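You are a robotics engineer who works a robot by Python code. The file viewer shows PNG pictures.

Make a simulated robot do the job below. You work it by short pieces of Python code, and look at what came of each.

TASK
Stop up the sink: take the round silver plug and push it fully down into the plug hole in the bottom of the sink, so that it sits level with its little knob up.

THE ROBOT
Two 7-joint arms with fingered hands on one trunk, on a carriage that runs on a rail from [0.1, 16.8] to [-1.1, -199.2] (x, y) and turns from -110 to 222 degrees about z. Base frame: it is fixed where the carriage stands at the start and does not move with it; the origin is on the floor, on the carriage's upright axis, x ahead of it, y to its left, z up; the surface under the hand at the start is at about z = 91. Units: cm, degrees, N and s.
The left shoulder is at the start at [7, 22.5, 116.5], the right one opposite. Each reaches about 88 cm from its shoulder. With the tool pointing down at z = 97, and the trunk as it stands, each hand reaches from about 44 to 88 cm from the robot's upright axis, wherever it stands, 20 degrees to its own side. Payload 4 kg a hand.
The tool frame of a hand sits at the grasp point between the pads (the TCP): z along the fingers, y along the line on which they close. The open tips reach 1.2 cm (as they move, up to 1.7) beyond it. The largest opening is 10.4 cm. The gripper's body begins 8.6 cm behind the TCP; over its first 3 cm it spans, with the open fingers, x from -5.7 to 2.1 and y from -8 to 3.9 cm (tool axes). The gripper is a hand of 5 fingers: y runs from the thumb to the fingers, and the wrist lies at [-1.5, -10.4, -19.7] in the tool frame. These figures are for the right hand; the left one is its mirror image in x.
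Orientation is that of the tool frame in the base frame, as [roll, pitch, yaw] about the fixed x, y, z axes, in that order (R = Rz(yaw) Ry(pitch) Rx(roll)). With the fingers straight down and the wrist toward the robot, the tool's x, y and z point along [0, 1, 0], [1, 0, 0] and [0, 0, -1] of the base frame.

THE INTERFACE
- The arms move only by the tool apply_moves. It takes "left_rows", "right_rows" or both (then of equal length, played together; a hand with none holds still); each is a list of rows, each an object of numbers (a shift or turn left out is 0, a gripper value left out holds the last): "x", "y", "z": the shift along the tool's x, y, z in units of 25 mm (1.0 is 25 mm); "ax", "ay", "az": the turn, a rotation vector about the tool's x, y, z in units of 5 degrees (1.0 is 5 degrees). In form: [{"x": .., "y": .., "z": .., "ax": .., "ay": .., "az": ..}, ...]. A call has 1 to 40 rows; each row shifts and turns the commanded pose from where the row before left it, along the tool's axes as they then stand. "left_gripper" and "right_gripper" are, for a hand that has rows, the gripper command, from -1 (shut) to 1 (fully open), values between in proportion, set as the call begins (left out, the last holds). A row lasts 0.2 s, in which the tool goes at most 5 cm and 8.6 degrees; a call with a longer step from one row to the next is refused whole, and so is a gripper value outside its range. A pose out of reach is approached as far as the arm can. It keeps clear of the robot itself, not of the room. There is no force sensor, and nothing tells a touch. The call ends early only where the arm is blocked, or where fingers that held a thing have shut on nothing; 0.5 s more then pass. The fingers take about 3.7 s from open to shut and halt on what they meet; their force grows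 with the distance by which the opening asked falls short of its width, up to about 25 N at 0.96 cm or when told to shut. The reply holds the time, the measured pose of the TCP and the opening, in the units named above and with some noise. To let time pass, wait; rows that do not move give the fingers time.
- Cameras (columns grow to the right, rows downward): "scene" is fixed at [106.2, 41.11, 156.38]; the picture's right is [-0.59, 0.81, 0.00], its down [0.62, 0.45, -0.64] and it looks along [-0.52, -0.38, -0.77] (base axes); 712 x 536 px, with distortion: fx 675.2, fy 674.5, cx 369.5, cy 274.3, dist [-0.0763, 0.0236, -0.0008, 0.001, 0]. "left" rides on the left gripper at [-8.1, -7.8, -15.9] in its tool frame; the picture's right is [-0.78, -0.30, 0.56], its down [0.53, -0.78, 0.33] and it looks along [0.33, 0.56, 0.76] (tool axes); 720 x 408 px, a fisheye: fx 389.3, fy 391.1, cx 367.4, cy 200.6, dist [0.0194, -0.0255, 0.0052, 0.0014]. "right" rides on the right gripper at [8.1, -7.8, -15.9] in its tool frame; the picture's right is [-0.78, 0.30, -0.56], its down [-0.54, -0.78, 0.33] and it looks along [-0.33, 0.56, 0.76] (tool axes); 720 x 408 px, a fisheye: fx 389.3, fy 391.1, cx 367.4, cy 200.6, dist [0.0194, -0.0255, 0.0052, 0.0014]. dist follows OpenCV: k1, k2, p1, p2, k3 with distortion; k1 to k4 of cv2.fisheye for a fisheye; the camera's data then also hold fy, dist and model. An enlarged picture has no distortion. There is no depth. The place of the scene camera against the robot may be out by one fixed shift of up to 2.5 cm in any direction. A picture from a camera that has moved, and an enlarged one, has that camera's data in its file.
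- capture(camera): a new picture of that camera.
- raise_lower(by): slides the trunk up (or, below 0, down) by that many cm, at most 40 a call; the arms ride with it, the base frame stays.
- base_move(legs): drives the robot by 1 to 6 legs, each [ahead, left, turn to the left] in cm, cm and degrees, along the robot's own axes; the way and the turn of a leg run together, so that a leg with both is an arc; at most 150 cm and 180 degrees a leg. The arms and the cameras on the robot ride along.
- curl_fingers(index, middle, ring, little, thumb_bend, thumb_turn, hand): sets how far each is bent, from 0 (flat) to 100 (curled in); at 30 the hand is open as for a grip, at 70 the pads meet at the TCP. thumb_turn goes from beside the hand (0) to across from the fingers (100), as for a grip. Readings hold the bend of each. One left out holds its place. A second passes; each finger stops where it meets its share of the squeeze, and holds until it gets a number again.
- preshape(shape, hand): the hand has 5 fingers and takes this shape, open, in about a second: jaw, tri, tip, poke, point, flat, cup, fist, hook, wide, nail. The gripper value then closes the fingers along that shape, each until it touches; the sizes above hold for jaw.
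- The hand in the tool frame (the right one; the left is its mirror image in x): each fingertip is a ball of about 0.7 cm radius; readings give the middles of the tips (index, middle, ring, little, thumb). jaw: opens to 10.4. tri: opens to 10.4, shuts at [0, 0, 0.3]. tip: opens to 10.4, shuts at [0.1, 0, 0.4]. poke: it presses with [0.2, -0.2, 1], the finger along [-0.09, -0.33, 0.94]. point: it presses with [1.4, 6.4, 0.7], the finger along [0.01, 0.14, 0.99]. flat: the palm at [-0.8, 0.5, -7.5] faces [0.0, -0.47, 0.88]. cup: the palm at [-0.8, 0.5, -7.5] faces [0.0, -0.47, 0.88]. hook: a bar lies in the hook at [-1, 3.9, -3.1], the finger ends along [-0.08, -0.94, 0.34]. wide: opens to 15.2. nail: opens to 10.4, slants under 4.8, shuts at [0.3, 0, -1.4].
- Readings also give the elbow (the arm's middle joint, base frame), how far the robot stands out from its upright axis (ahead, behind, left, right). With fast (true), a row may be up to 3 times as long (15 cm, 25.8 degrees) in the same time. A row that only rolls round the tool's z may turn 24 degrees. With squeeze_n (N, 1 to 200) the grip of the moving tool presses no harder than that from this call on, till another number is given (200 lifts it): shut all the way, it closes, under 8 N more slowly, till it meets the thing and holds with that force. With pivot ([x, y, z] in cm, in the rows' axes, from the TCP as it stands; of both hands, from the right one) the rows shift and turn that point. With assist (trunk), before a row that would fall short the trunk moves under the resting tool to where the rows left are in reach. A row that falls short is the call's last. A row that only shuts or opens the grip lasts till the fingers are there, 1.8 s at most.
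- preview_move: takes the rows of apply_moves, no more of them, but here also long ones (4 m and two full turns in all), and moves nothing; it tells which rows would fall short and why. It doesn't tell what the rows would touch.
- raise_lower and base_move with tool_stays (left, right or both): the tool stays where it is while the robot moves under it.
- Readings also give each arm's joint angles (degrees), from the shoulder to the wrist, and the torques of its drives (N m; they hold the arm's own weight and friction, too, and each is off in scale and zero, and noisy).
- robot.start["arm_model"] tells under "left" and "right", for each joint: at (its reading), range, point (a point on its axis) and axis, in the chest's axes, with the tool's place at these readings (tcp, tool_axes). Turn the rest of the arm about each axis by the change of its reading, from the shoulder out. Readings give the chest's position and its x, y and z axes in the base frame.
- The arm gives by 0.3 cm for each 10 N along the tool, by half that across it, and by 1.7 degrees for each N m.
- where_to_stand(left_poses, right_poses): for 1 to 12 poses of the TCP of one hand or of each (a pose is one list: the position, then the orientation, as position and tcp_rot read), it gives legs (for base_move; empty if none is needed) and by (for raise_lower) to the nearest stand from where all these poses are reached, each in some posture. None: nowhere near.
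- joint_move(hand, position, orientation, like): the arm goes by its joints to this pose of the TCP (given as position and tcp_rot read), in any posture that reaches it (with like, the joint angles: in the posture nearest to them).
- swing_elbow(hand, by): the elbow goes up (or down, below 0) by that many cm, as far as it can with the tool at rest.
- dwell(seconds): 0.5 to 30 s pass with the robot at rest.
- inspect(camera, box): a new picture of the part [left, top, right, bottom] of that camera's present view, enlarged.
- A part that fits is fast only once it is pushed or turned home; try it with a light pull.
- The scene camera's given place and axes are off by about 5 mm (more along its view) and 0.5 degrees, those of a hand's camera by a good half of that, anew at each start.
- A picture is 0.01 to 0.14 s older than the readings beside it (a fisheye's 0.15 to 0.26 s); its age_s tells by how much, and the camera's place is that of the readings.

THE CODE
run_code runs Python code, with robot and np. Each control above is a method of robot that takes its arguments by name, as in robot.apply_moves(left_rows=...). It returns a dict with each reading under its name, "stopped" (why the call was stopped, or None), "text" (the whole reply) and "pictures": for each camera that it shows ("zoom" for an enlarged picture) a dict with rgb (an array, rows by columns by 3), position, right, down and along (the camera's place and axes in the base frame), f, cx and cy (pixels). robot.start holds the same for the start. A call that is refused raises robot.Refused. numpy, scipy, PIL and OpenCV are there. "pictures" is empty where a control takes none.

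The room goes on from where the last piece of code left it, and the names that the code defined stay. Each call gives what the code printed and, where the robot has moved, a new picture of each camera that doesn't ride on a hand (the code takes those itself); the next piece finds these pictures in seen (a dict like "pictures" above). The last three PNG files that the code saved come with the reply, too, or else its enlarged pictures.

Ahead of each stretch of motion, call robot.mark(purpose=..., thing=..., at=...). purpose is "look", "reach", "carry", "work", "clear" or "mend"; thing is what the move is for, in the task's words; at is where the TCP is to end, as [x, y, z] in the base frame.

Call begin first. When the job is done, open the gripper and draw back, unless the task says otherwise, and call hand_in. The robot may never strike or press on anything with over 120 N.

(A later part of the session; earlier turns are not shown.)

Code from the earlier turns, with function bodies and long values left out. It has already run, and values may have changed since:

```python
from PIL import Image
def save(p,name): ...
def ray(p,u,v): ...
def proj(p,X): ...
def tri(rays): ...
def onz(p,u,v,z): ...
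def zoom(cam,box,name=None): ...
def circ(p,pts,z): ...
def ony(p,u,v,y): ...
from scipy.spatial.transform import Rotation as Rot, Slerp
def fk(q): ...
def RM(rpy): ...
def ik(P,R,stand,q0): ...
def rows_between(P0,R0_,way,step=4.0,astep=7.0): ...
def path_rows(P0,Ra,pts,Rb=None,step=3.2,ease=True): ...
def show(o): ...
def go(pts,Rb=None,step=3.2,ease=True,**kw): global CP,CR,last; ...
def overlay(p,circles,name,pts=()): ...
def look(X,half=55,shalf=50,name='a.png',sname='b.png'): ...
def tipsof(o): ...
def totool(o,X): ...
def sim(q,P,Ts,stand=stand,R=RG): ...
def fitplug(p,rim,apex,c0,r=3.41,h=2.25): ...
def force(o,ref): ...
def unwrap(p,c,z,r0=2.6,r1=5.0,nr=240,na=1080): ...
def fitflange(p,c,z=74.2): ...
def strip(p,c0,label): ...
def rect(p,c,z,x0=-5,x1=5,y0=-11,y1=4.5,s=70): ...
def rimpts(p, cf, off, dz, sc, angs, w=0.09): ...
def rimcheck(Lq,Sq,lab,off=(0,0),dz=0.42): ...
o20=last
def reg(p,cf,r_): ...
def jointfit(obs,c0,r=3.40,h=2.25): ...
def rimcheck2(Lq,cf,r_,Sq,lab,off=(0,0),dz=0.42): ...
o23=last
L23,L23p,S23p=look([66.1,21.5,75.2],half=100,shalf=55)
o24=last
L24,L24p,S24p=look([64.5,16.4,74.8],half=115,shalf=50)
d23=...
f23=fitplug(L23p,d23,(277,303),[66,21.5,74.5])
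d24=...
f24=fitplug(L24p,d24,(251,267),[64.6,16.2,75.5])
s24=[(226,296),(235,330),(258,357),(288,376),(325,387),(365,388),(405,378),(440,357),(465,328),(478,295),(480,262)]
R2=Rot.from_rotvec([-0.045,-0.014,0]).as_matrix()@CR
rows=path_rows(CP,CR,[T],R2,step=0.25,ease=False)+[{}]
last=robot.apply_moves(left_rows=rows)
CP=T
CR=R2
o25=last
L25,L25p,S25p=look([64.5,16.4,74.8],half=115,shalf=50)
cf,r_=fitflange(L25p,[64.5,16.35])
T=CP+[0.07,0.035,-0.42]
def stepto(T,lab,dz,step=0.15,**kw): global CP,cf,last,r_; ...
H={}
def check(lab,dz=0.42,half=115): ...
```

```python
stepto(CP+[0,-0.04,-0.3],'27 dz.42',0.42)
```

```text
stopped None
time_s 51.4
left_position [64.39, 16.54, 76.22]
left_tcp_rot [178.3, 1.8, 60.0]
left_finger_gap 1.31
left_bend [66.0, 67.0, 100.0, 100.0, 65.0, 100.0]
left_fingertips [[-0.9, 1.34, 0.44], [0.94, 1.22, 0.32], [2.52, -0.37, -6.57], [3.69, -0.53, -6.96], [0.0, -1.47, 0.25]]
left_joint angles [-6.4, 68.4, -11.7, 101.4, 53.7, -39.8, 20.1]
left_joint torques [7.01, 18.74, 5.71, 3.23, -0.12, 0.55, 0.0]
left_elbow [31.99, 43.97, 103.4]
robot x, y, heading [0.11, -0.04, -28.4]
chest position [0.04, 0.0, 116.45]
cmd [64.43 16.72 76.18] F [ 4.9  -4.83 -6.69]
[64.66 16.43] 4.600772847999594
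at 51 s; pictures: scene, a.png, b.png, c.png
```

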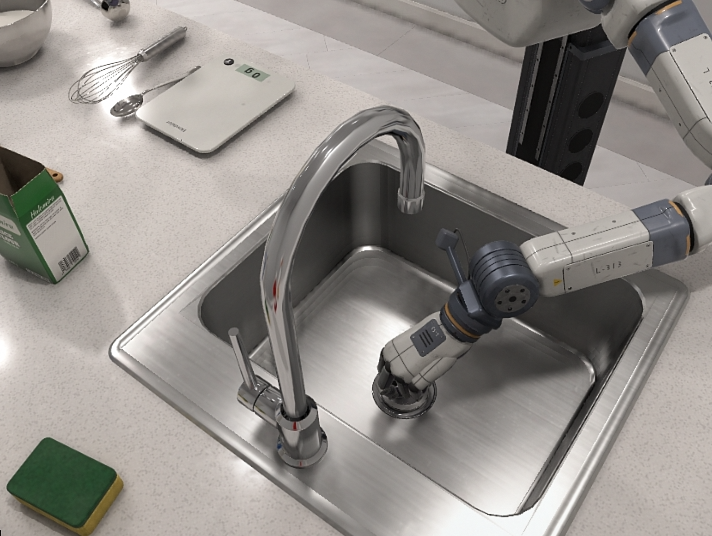

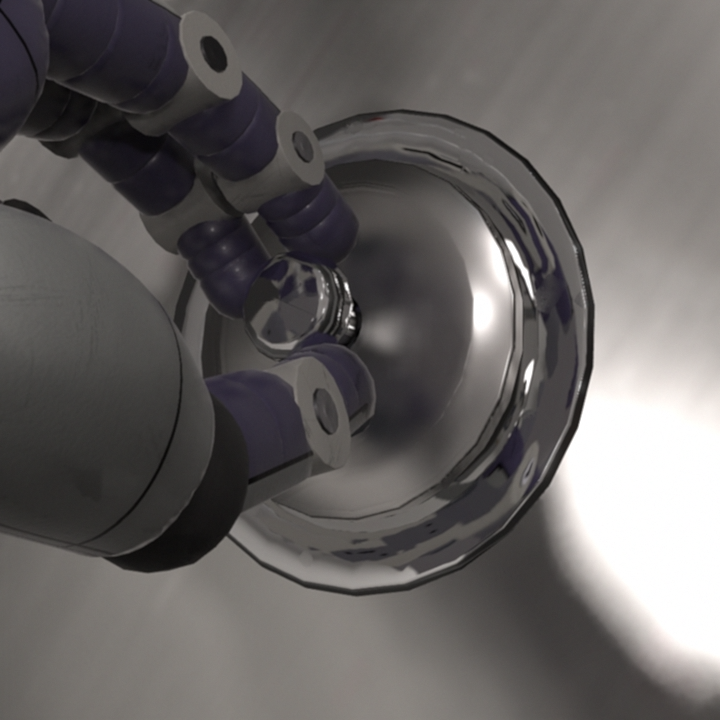

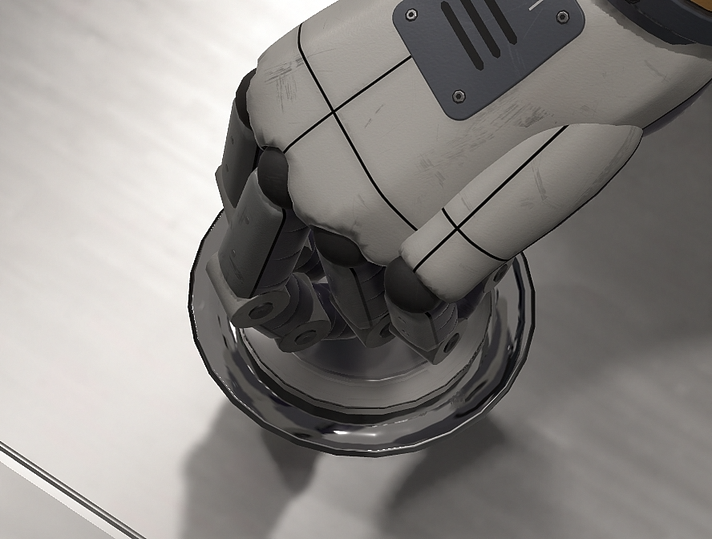

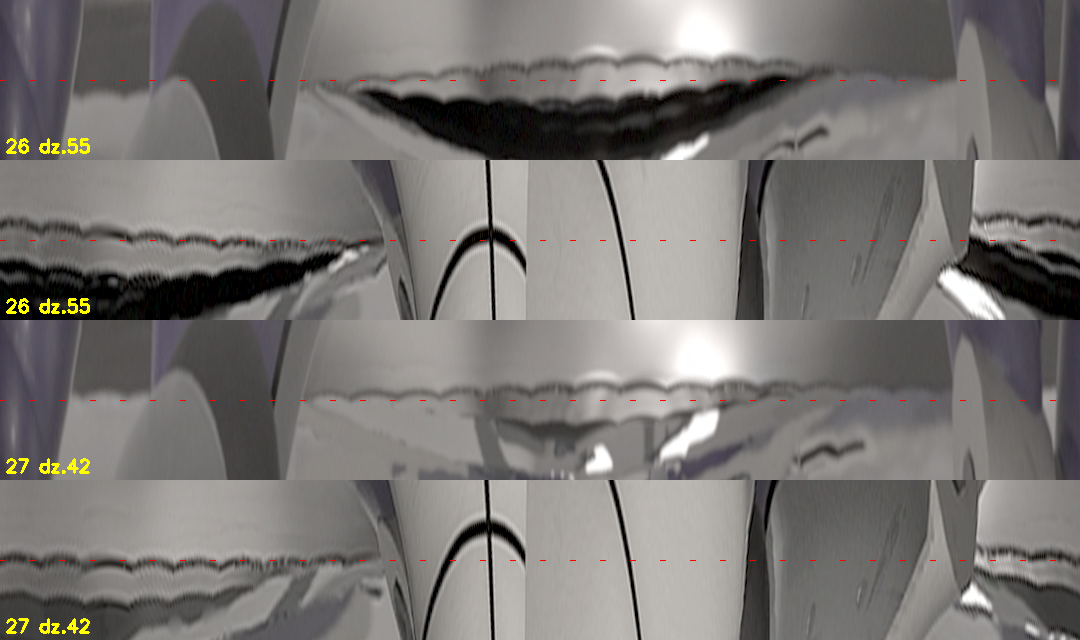

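```python
stepto(CP+[0,0,-0.8],'28 dz.42',0.42,step=0.2,squeeze_n=18)
```

```text
stopped None
time_s 52.5
left_position [64.35, 16.54, 76.17]
left_tcp_rot [177.7, 1.7, 60.0]
left_finger_gap 1.31
left_bend [67.0, 68.0, 100.0, 100.0, 64.0, 100.0]
left_fingertips [[-0.9, 1.18, 0.37], [0.96, 1.1, 0.38], [2.52, -0.37, -6.57], [3.69, -0.53, -6.96], [0.0, -1.47, 0.25]]
left_joint angles [-6.3, 67.8, -11.8, 101.0, 53.1, -39.2, 20.0]
left_joint torques [3.15, 15.19, 2.59, 1.75, 0.13, 0.12, -0.1]
left_elbow [32.15, 43.99, 103.35]
robot x, y, heading [0.11, -0.04, -28.4]
chest position [-0.19, 0.1, 116.45]
cmd [64.43 16.72 75.38] F [  8.21  -8.34 -19.02]
[64.38 16.43] 4.589586152084489
at 53 s; pictures: scene, a.png, b.png, c.png
```

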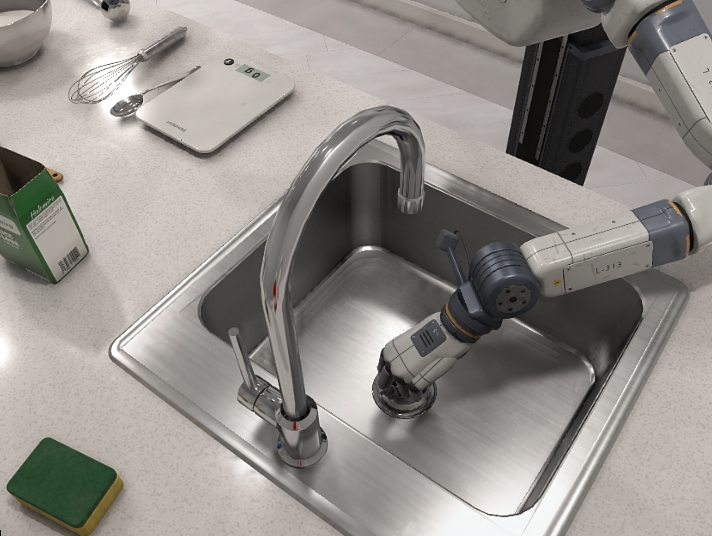

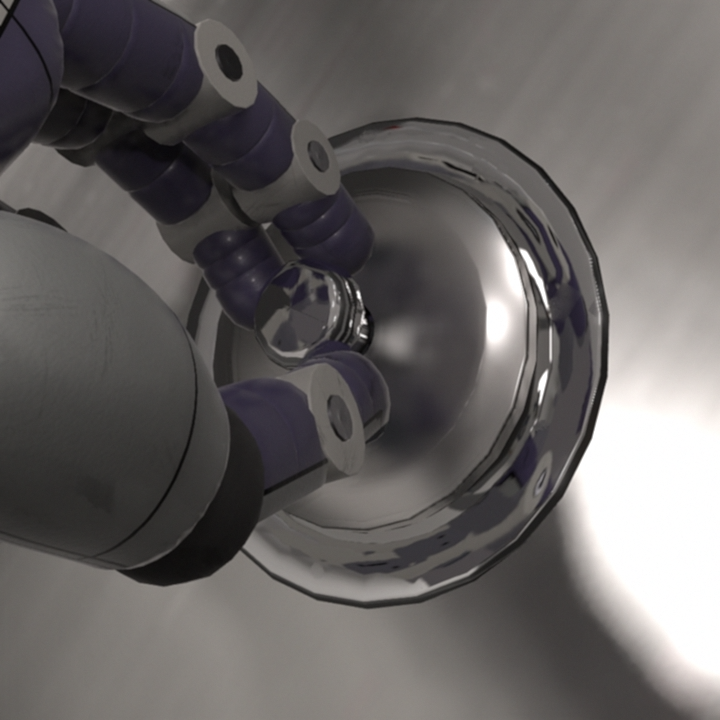

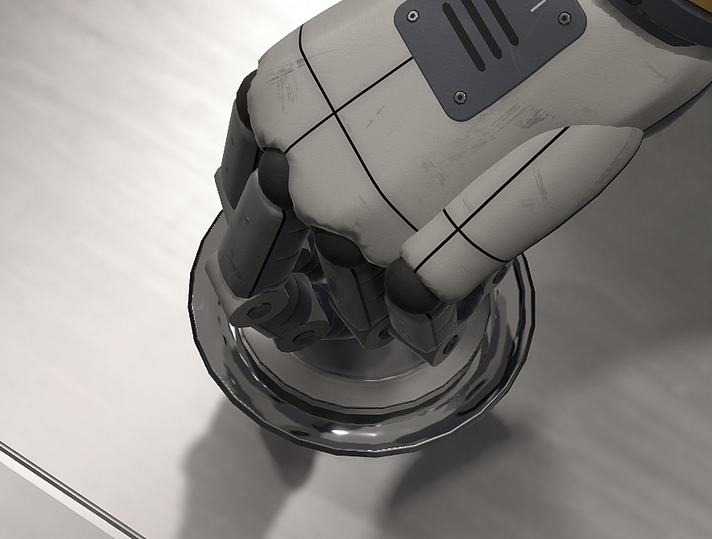

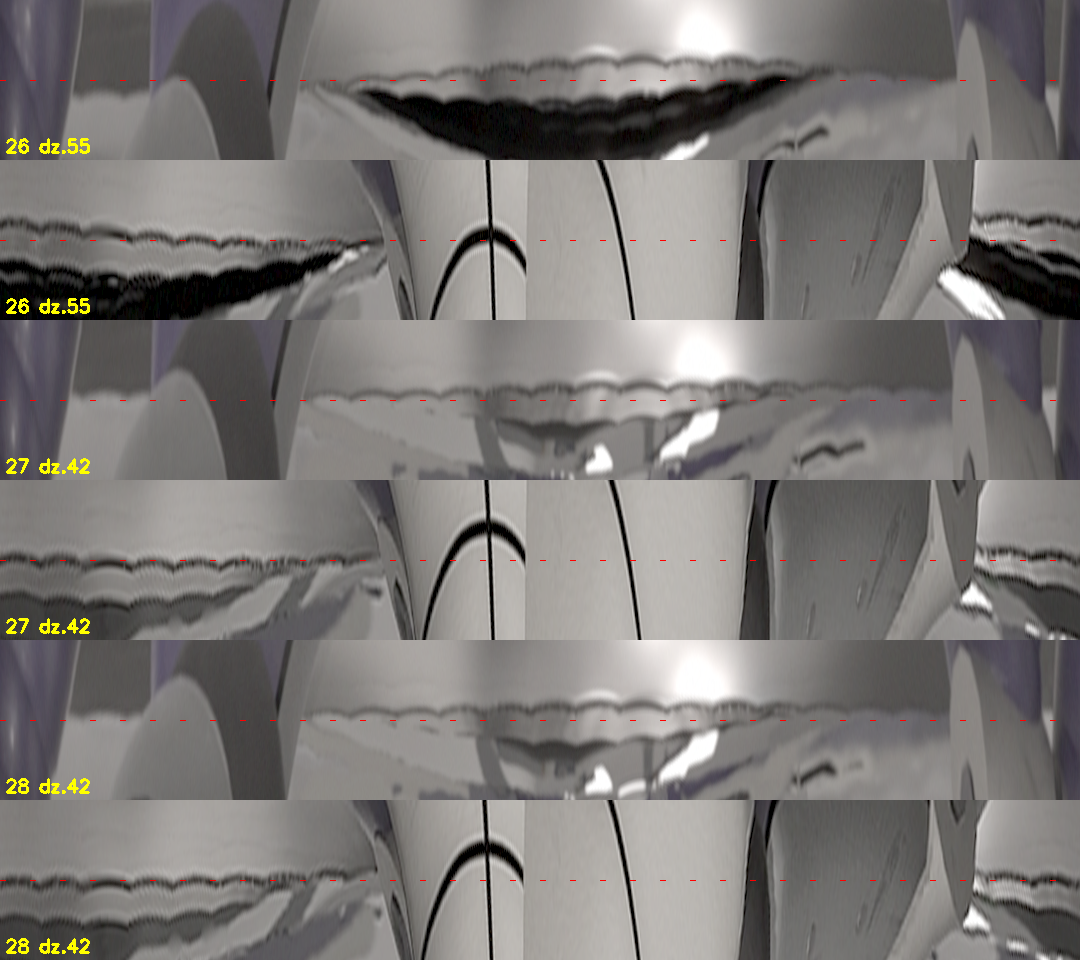

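```python
robot.mark(purpose='work',thing='round silver plug, light pull to check its seat',at=[float(CP[0]),float(CP[1]),76.55])
stepto([CP[0],CP[1],76.15],'29 eased',0.42,step=0.26)
last=robot.apply_moves(left_rows=[{},{}],squeeze_n=2)
stepto([CP[0],CP[1],76.52],'30 pull',0.42,step=0.1)
```

```text
stopped None
time_s 53.4
left_position [64.24, 16.66, 76.1]
left_tcp_rot [178.0, 1.8, 59.9]
left_finger_gap 1.3
left_bend [66.0, 68.0, 100.0, 100.0, 64.0, 100.0]
left_fingertips [[-0.94, 1.21, 0.48], [0.96, 1.1, 0.38], [2.52, -0.37, -6.57], [3.69, -0.53, -6.96], [-0.15, -1.45, 0.31]]
left_joint angles [-6.8, 68.4, -11.4, 101.5, 53.5, -39.3, 20.3]
left_joint torques [5.4, 19.86, 5.5, 2.82, -0.24, 0.35, -0.06]
left_elbow [32.3, 44.27, 103.48]
robot x, y, heading [0.11, -0.04, -28.5]
chest position [0.04, -0.01, 116.39]
cmd [64.43 16.72 76.15] F [ 1.01 -0.76 -4.41]
[64.65 16.38] 4.60282401079723
stopped None
time_s 55.5
left_position [64.32, 16.49, 76.37]
left_tcp_rot [178.1, 1.8, 60.0]
left_finger_gap 1.11
left_bend [65.0, 65.0, 98.0, 99.0, 65.0, 100.0]
left_fingertips [[-0.92, 1.32, 0.4], [0.87, 1.3, 0.49], [2.53, -0.66, -5.91], [3.67, -0.69, -6.48], [0.03, -1.55, 0.29]]
left_joint angles [-6.6, 68.5, -11.5, 101.7, 53.6, -39.7, 20.4]
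left_joint torques [7.41, 20.69, 7.01, 3.97, -0.02, 0.79, -0.08]
left_elbow [32.18, 43.88, 103.49]
robot x, y, heading [0.11, -0.04, -28.4]
chest position [0.05, 0.01, 116.41]
cmd [64.43 16.72 76.52] F [ 0.31 -1.28  0.35]
[64.56 16.36] 4.614921183482645
at 56 s; pictures: scene, a.png, b.png, c.png
```

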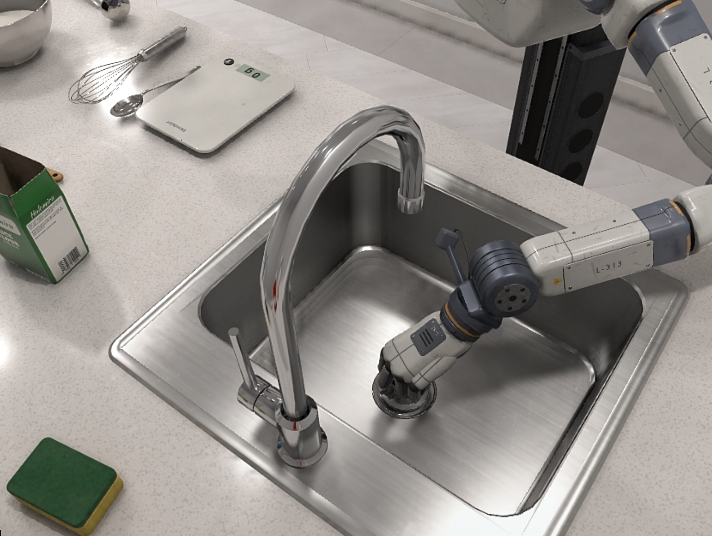

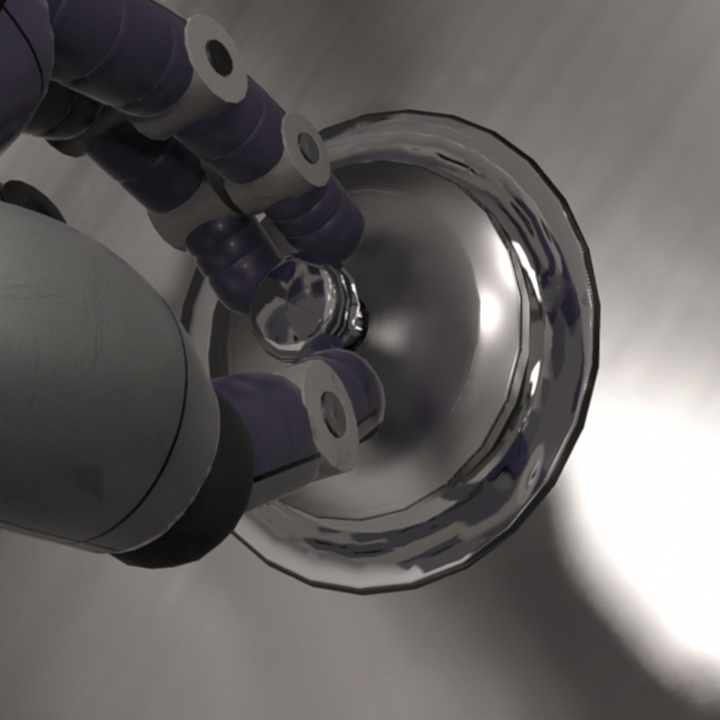

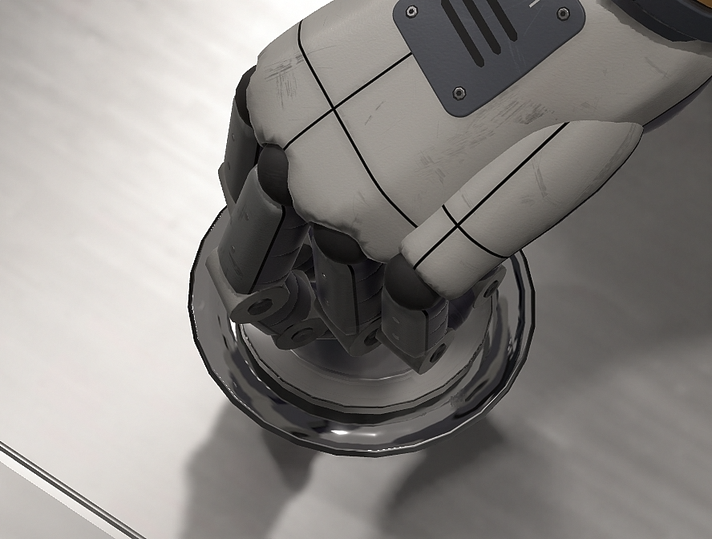

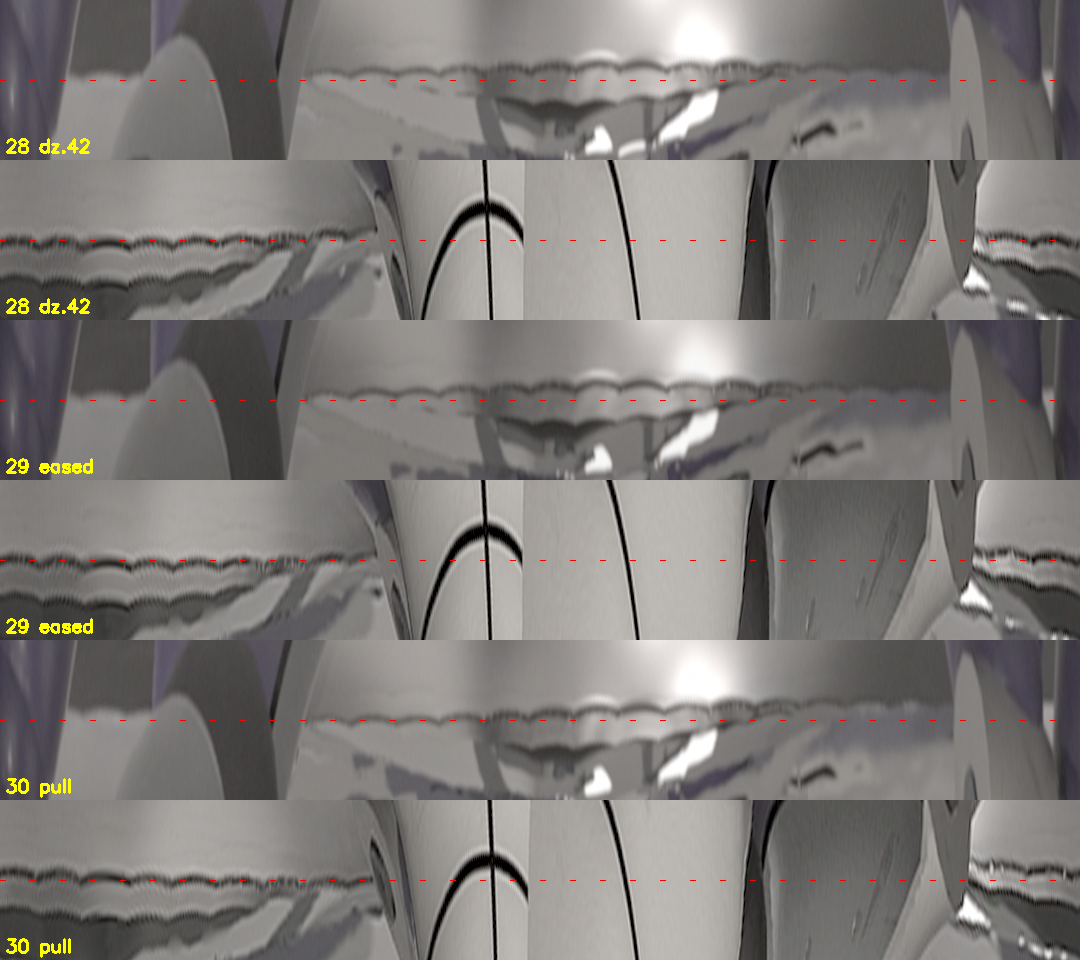

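```python
stepto([CP[0],CP[1],76.82],'31 pull',0.42,step=0.1)
```

```text
stopped None
time_s 56.4
left_position [64.38, 16.58, 76.75]
left_tcp_rot [178.1, 1.8, 60.0]
left_finger_gap 1.14
left_bend [64.0, 65.0, 98.0, 99.0, 65.0, 100.0]
left_fingertips [[-0.92, 1.32, 0.4], [0.87, 1.3, 0.49], [2.53, -0.66, -5.91], [3.67, -0.69, -6.48], [0.03, -1.55, 0.29]]
left_joint angles [-7.2, 69.2, -10.9, 102.1, 53.9, -39.6, 20.6]
left_joint torques [7.38, 20.94, 6.77, 3.77, -0.06, 0.75, -0.04]
left_elbow [32.24, 44.31, 103.85]
robot x, y, heading [0.11, -0.04, -28.4]
chest position [0.05, 0.0, 116.41]
cmd [64.43 16.72 76.82] F [ 0.22 -0.76  0.32]
[64.5  16.35] 4.614464246048256
at 56 s; pictures: scene, a.png, b.png, c.png
```

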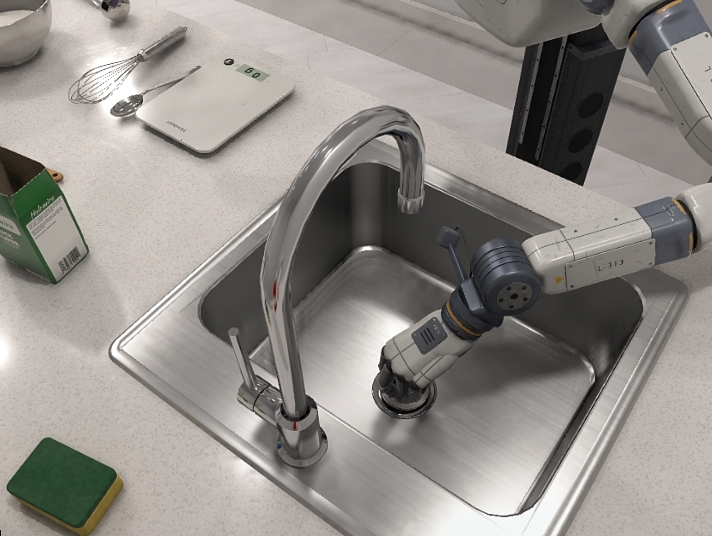

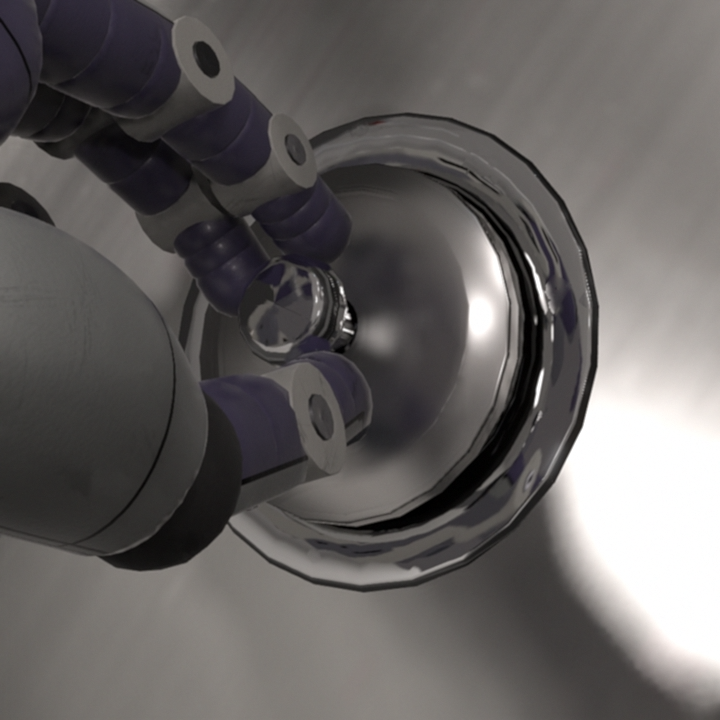

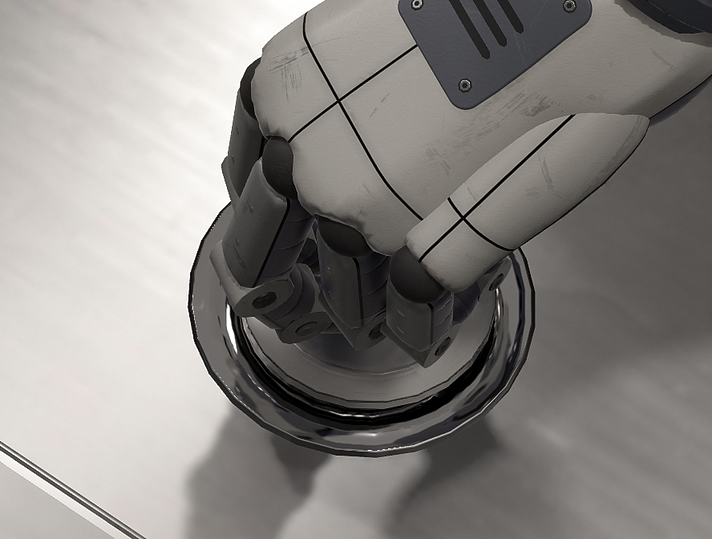

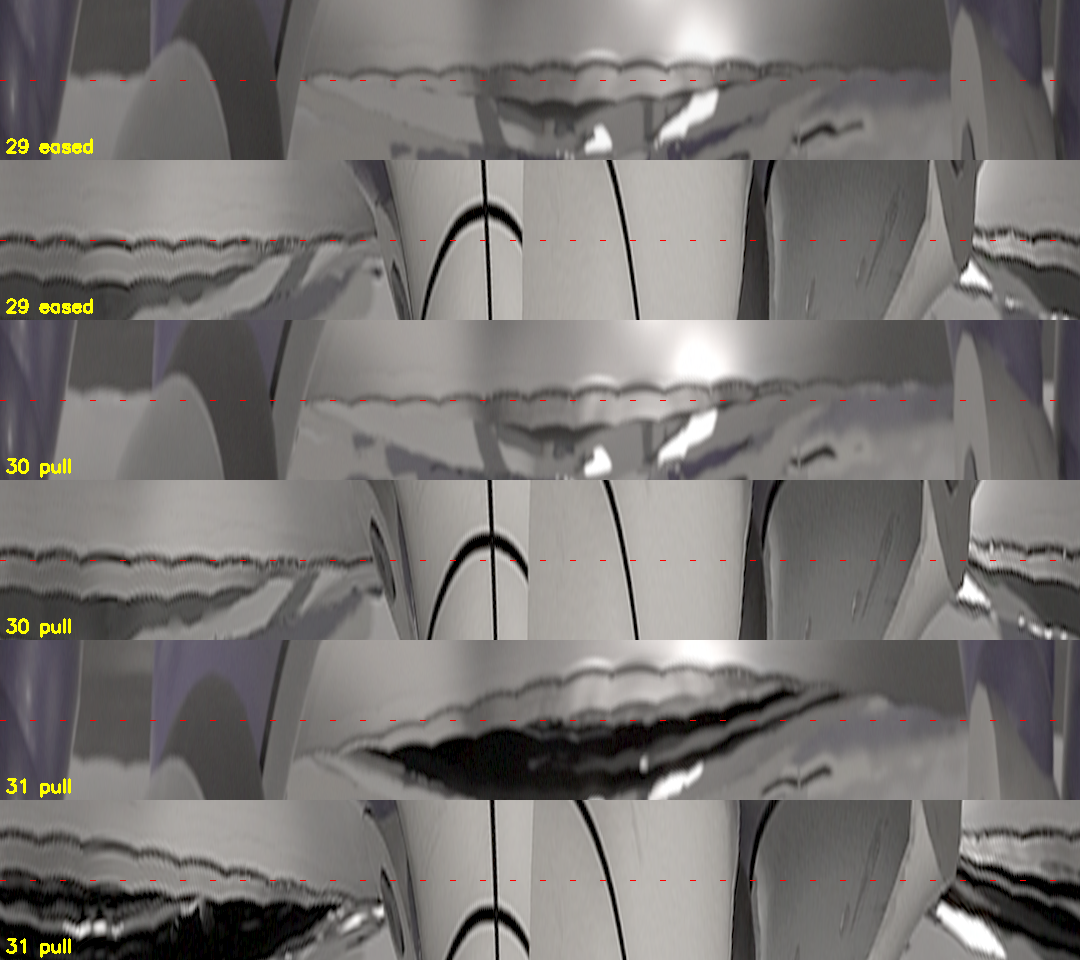

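```python
robot.mark(purpose='work',thing='round silver plug, lift clear and press it home again',at=[64.44,16.69,76.2])
U_=np.array([CP[0],CP[1],79.8]);T=np.array([64.44,16.69,76.45])
rows=path_rows(CP,CR,[U_],step=0.8)+path_rows(U_,CR,[T],step=0.7)+[{}]
last=robot.apply_moves(left_rows=rows,squeeze_n=16);CP=T;show(last);print('F',force(last,o25))
check('32 dz.62',0.62)
```

```text
stopped None
time_s 59.4
left_position [64.29, 16.5, 76.41]
left_tcp_rot [178.1, 1.8, 60.0]
left_finger_gap 1.13
left_bend [65.0, 66.0, 100.0, 100.0, 64.0, 100.0]
left_fingertips [[-0.99, 1.12, 0.41], [0.76, 1.21, 0.41], [2.53, -0.37, -6.47], [3.63, -0.58, -7.09], [-0.04, -1.38, 0.21]]
left_joint angles [-6.9, 68.7, -11.3, 101.8, 53.6, -39.5, 20.6]
left_joint torques [7.3, 19.91, 6.58, 3.5, -0.16, 0.77, -0.05]
left_elbow [31.99, 44.56, 103.58]
robot x, y, heading [0.11, -0.04, -28.4]
chest position [0.05, 0.0, 116.41]
F [ 2.92 -2.84 -2.96]
[64.65 16.4 ] 4.574847524115575
at 59 s; pictures: scene, a.png, b.png, c.png
```

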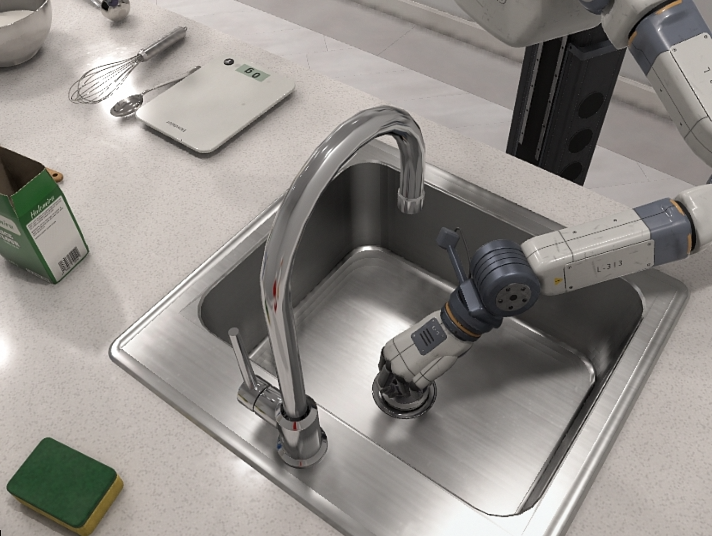

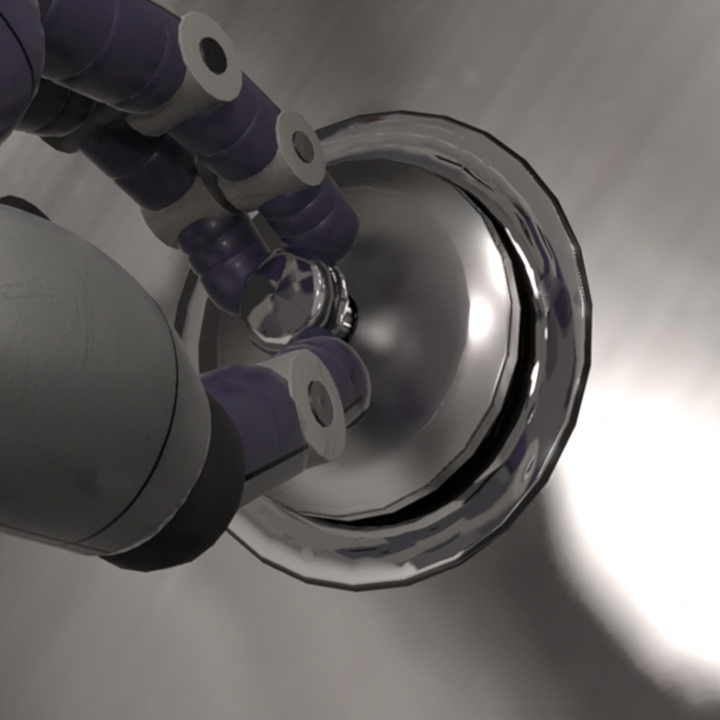

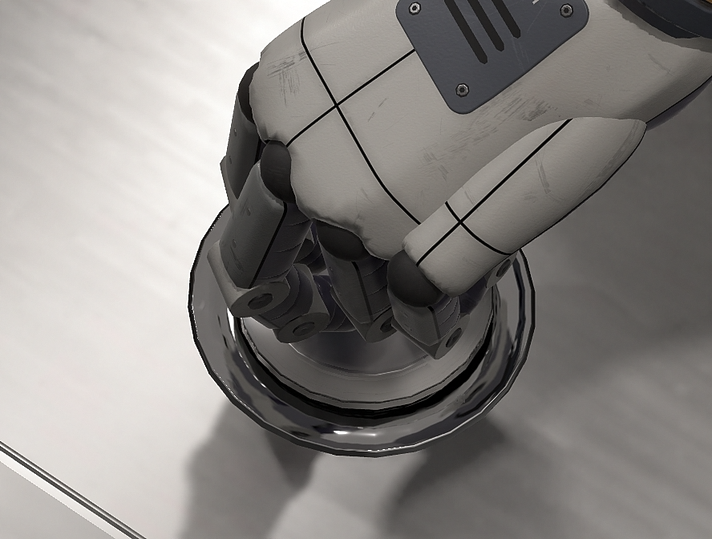

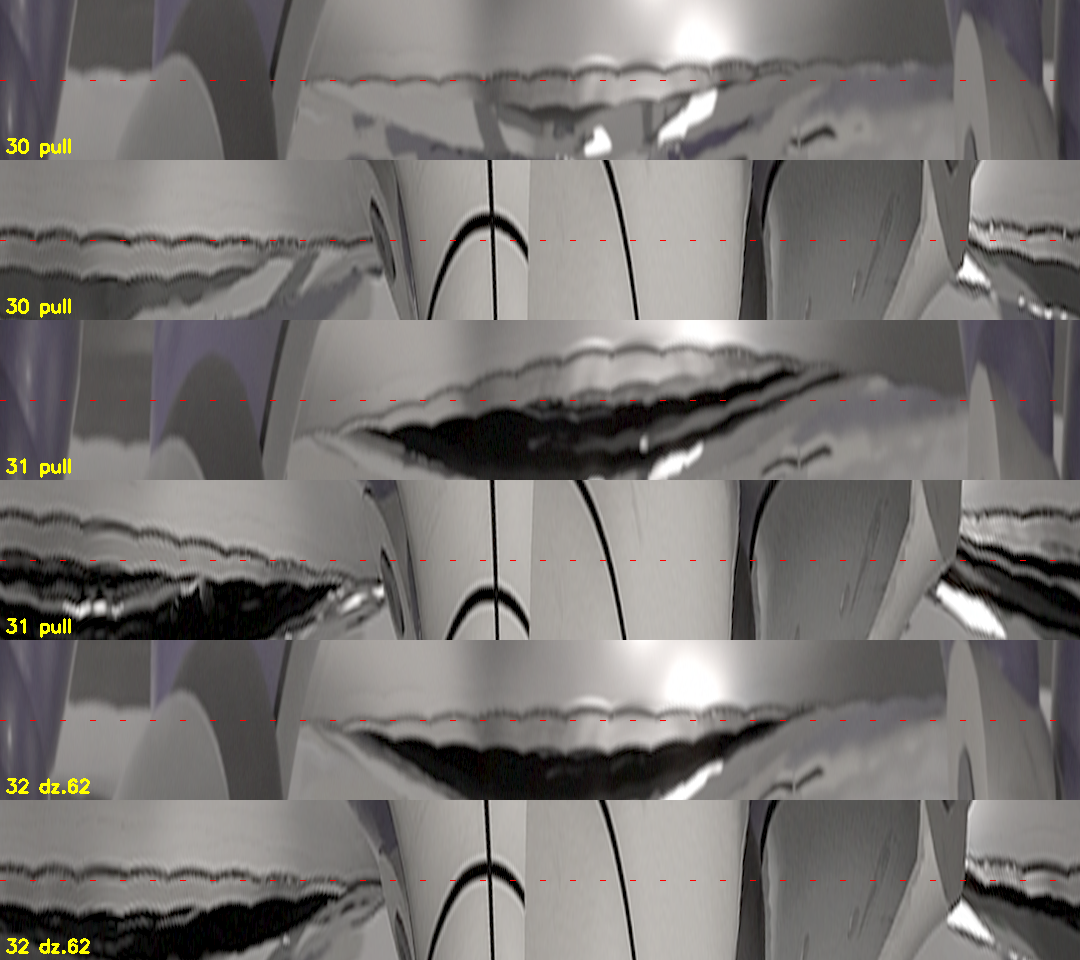

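```python
A=CP+[0.03,-0.02,-0.3];T=np.array([A[0],A[1],73.6])
rows=path_rows(CP,CR,[A],step=0.15,ease=False)+path_rows(A,CR,[T],step=0.4,ease=False)+[{},{}]
last=robot.apply_moves(left_rows=rows,squeeze_n=200);CP=T;show(last);print('F',force(last,o25))
check('33 press',0.42)
```

```text
stopped None
time_s 61.9
left_position [64.41, 16.64, 75.91]
left_tcp_rot [178.0, 1.8, 59.7]
left_finger_gap 1.04
left_bend [66.0, 68.0, 100.0, 100.0, 64.0, 100.0]
left_fingertips [[-0.85, 1.18, 0.41], [0.7, 1.09, 0.28], [2.53, -0.37, -6.47], [3.63, -0.58, -7.09], [-0.2, -1.32, 0.2]]
left_joint angles [-4.9, 67.3, -13.0, 99.4, 54.5, -39.1, 18.1]
left_joint torques [-5.18, 7.53, -4.45, -1.35, -0.16, -0.63, -0.35]
left_elbow [32.14, 43.67, 102.46]
robot x, y, heading [0.11, -0.04, -28.4]
chest position [-0.58, -0.02, 116.42]
F [ 15.38 -15.44 -45.74]
[64.62 16.4 ] 4.626372664945247
at 62 s; pictures: scene, a.png, b.png, c.png
```

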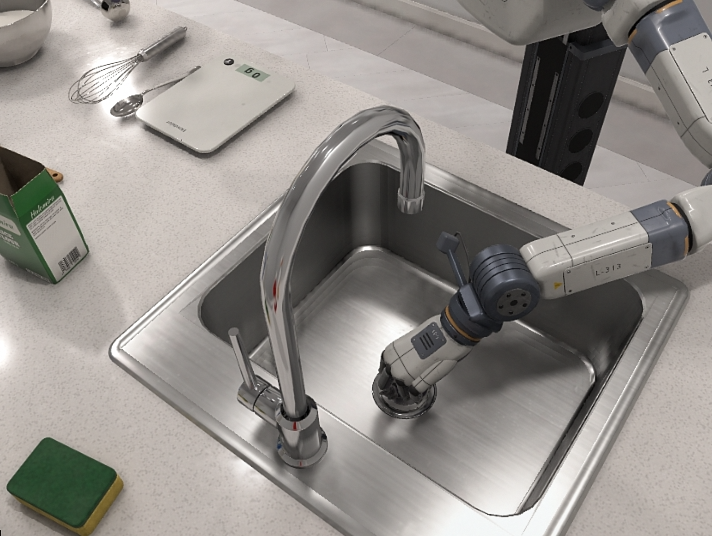

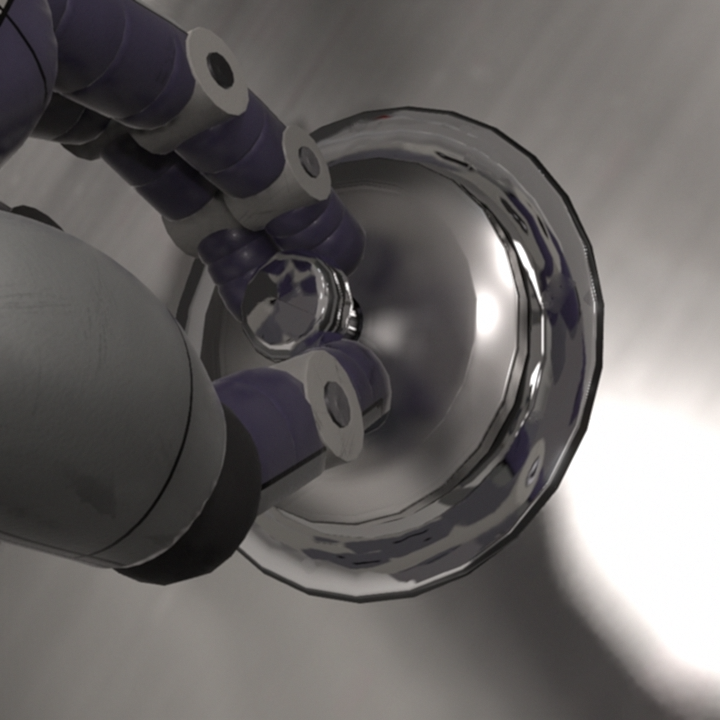

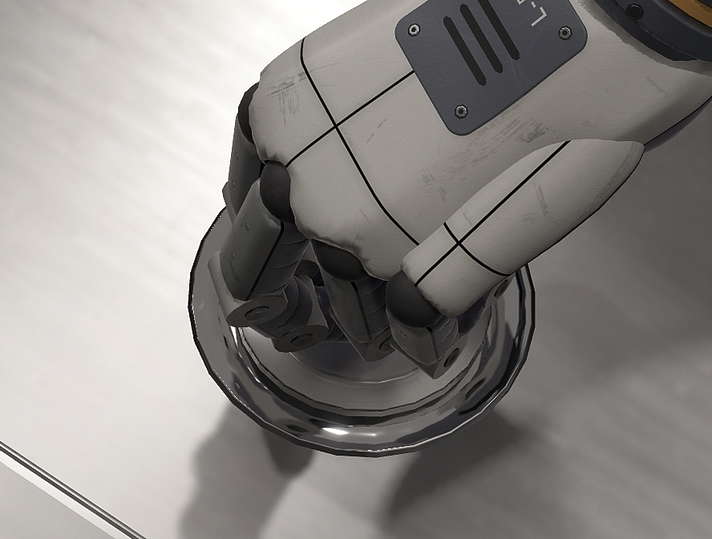

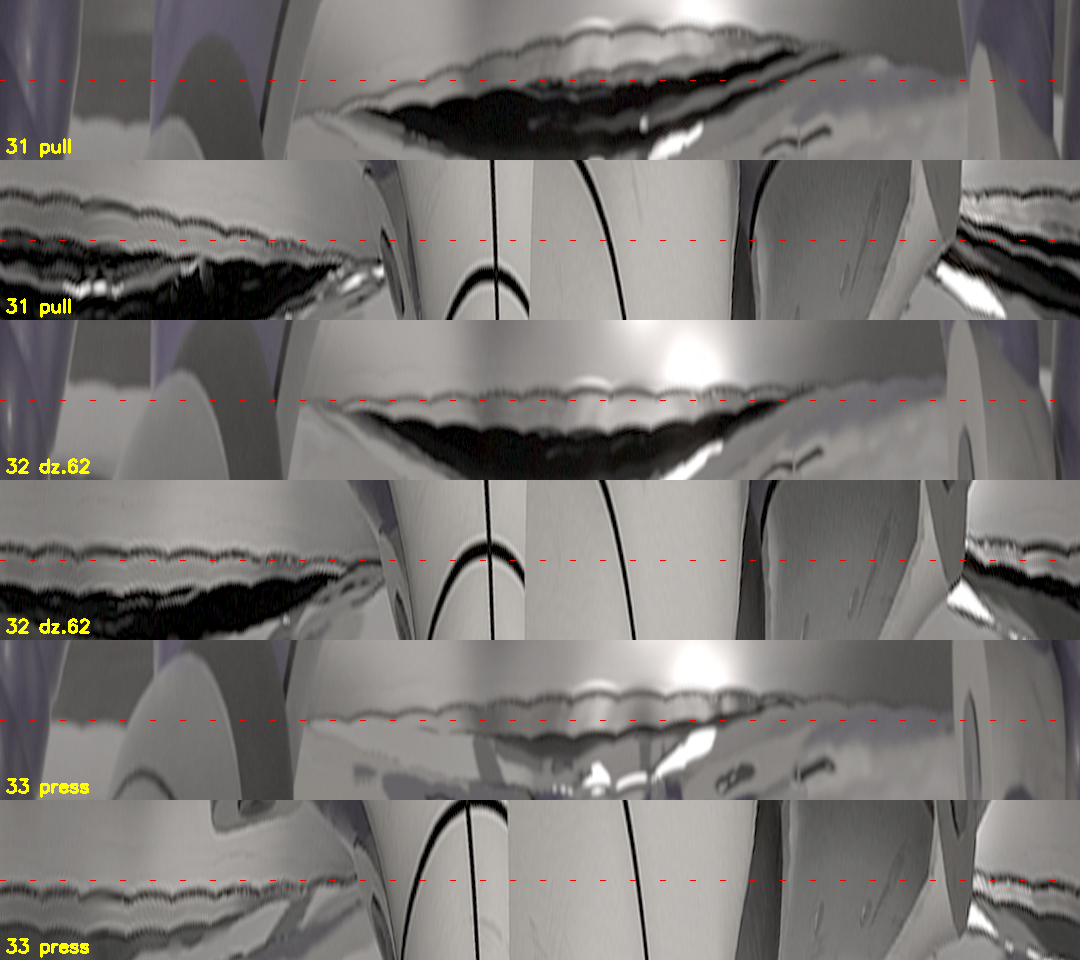

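```python
robot.mark(purpose='clear',thing='round silver plug',at=[63,28,99])
stepto([CP[0],CP[1],75.75],'34 eased',0.42,step=0.45,squeeze_n=3)
```

```text
stopped None
time_s 63.6
left_position [64.29, 16.61, 75.88]
left_tcp_rot [178.0, 1.8, 59.9]
left_finger_gap 1.31
left_bend [64.0, 66.0, 100.0, 100.0, 64.0, 100.0]
left_fingertips [[-0.9, 1.26, 0.47], [0.88, 1.23, 0.29], [2.49, -0.5, -6.19], [3.72, -0.67, -6.65], [-0.02, -1.37, 0.31]]
left_joint angles [-6.6, 68.1, -11.8, 101.1, 53.4, -39.2, 20.0]
left_joint torques [5.57, 19.63, 5.83, 3.21, -0.33, 0.55, -0.05]
left_elbow [32.03, 43.83, 103.16]
robot x, y, heading [0.11, -0.04, -28.5]
chest position [-0.01, -0.08, 116.51]
cmd [64.47 16.67 75.75] F [ 1.15 -1.54 -4.13]
[64.43 16.3 ] 4.581829639955438
at 64 s; pictures: scene, a.png, b.png, c.png
```

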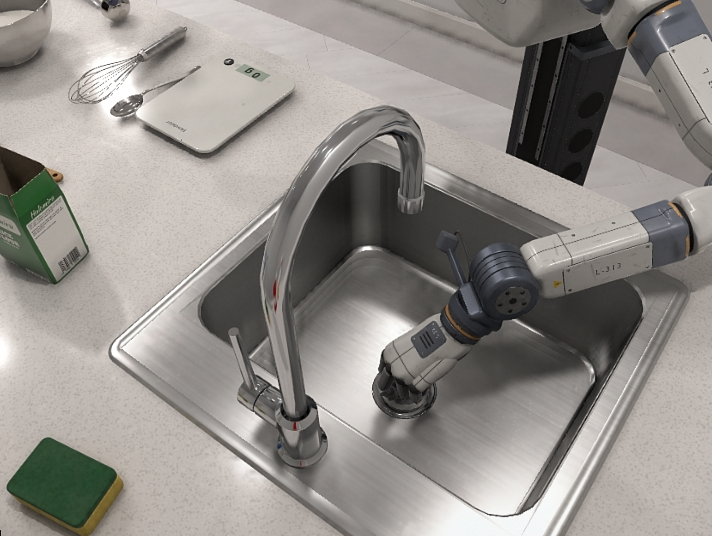

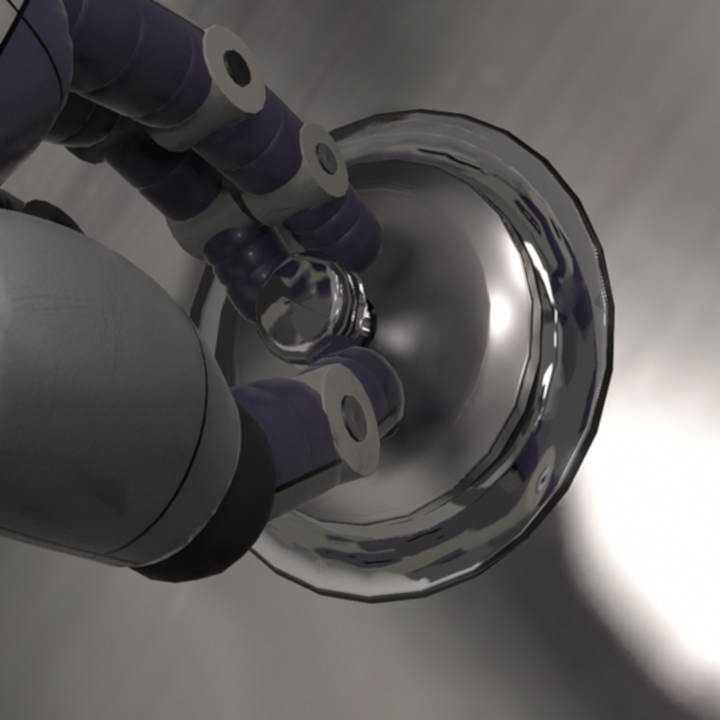

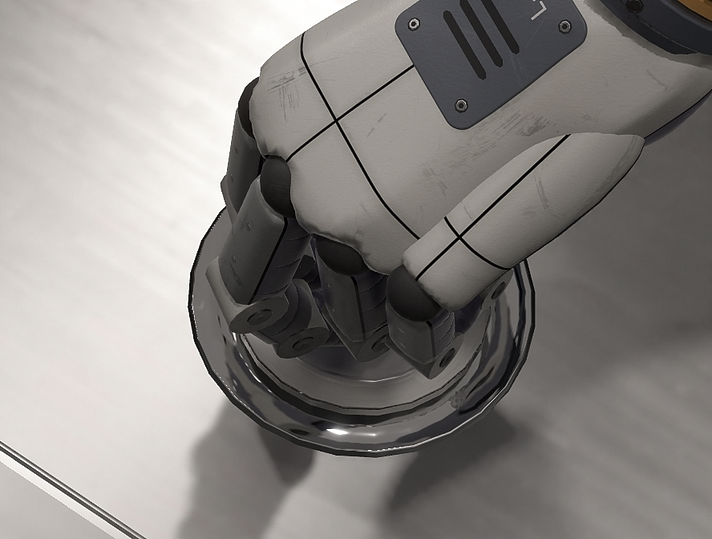

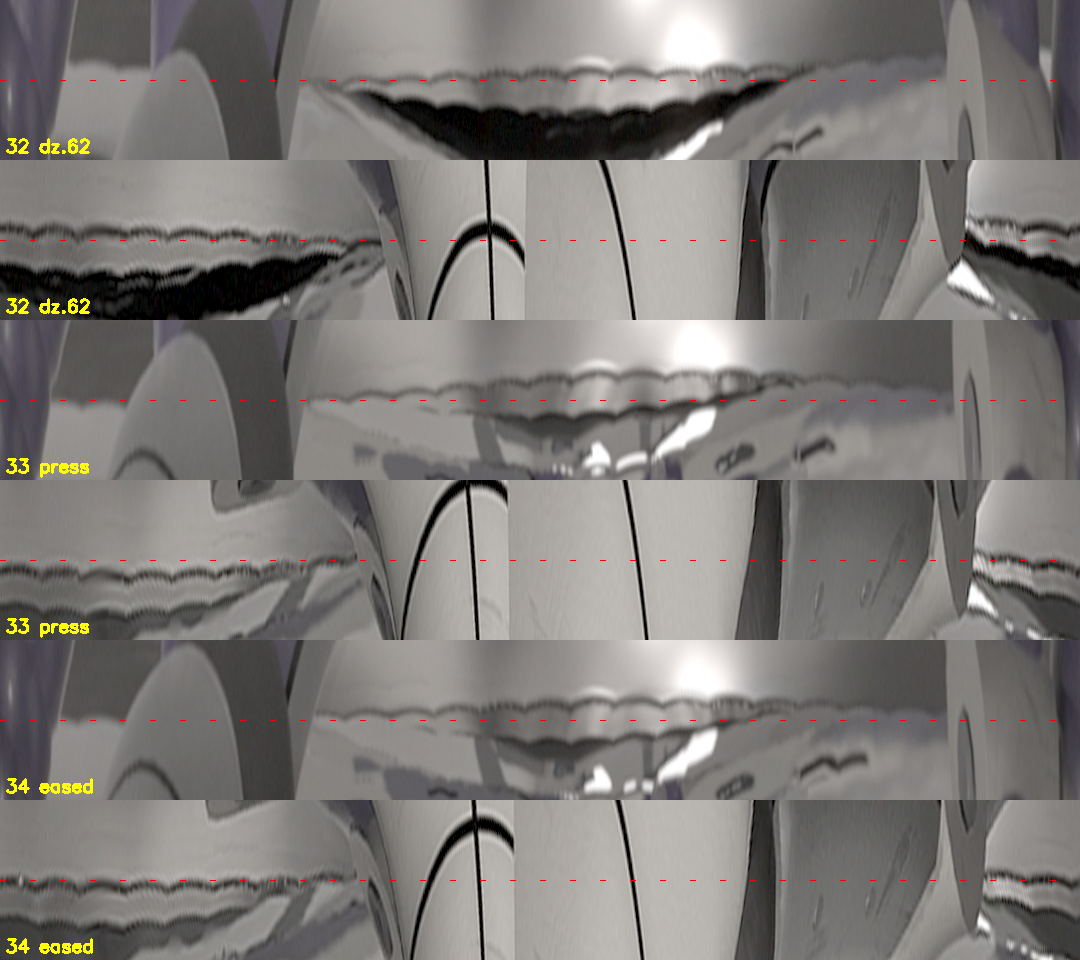

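```python
A=np.array([CP[0],CP[1],75.95]);B=A+[0,0,0.6]
last=robot.apply_moves(left_rows=path_rows(CP,CR,[A],ease=False))
last=robot.apply_moves(left_rows=[{}]+path_rows(A,CR,[B],step=0.15,ease=False)+[{},{},{}],left_gripper=0.1);CP=B;show(last)
check('35 open',0.42)
```

```text
stopped None
time_s 66.9
left_position [64.47, 16.68, 76.64]
left_tcp_rot [178.0, 1.8, 59.9]
left_finger_gap 5.77
left_bend [48.0, 48.0, 95.0, 96.0, 48.0, 100.0]
left_fingertips [[-0.94, 3.59, 0.41], [0.92, 3.53, 0.36], [2.48, -0.72, -5.53], [3.57, -0.81, -6.18], [0.01, -3.66, 0.28]]
left_joint angles [-6.9, 69.0, -11.2, 101.7, 54.0, -39.5, 20.4]
left_joint torques [7.28, 20.35, 6.23, 3.3, -0.08, 0.76, -0.04]
left_elbow [32.06, 44.08, 103.79]
robot x, y, heading [0.11, -0.04, -28.4]
chest position [0.01, -0.07, 116.52]
[64.49 16.33] 4.566692204727131
at 67 s; pictures: scene, a.png, b.png, c.png
```

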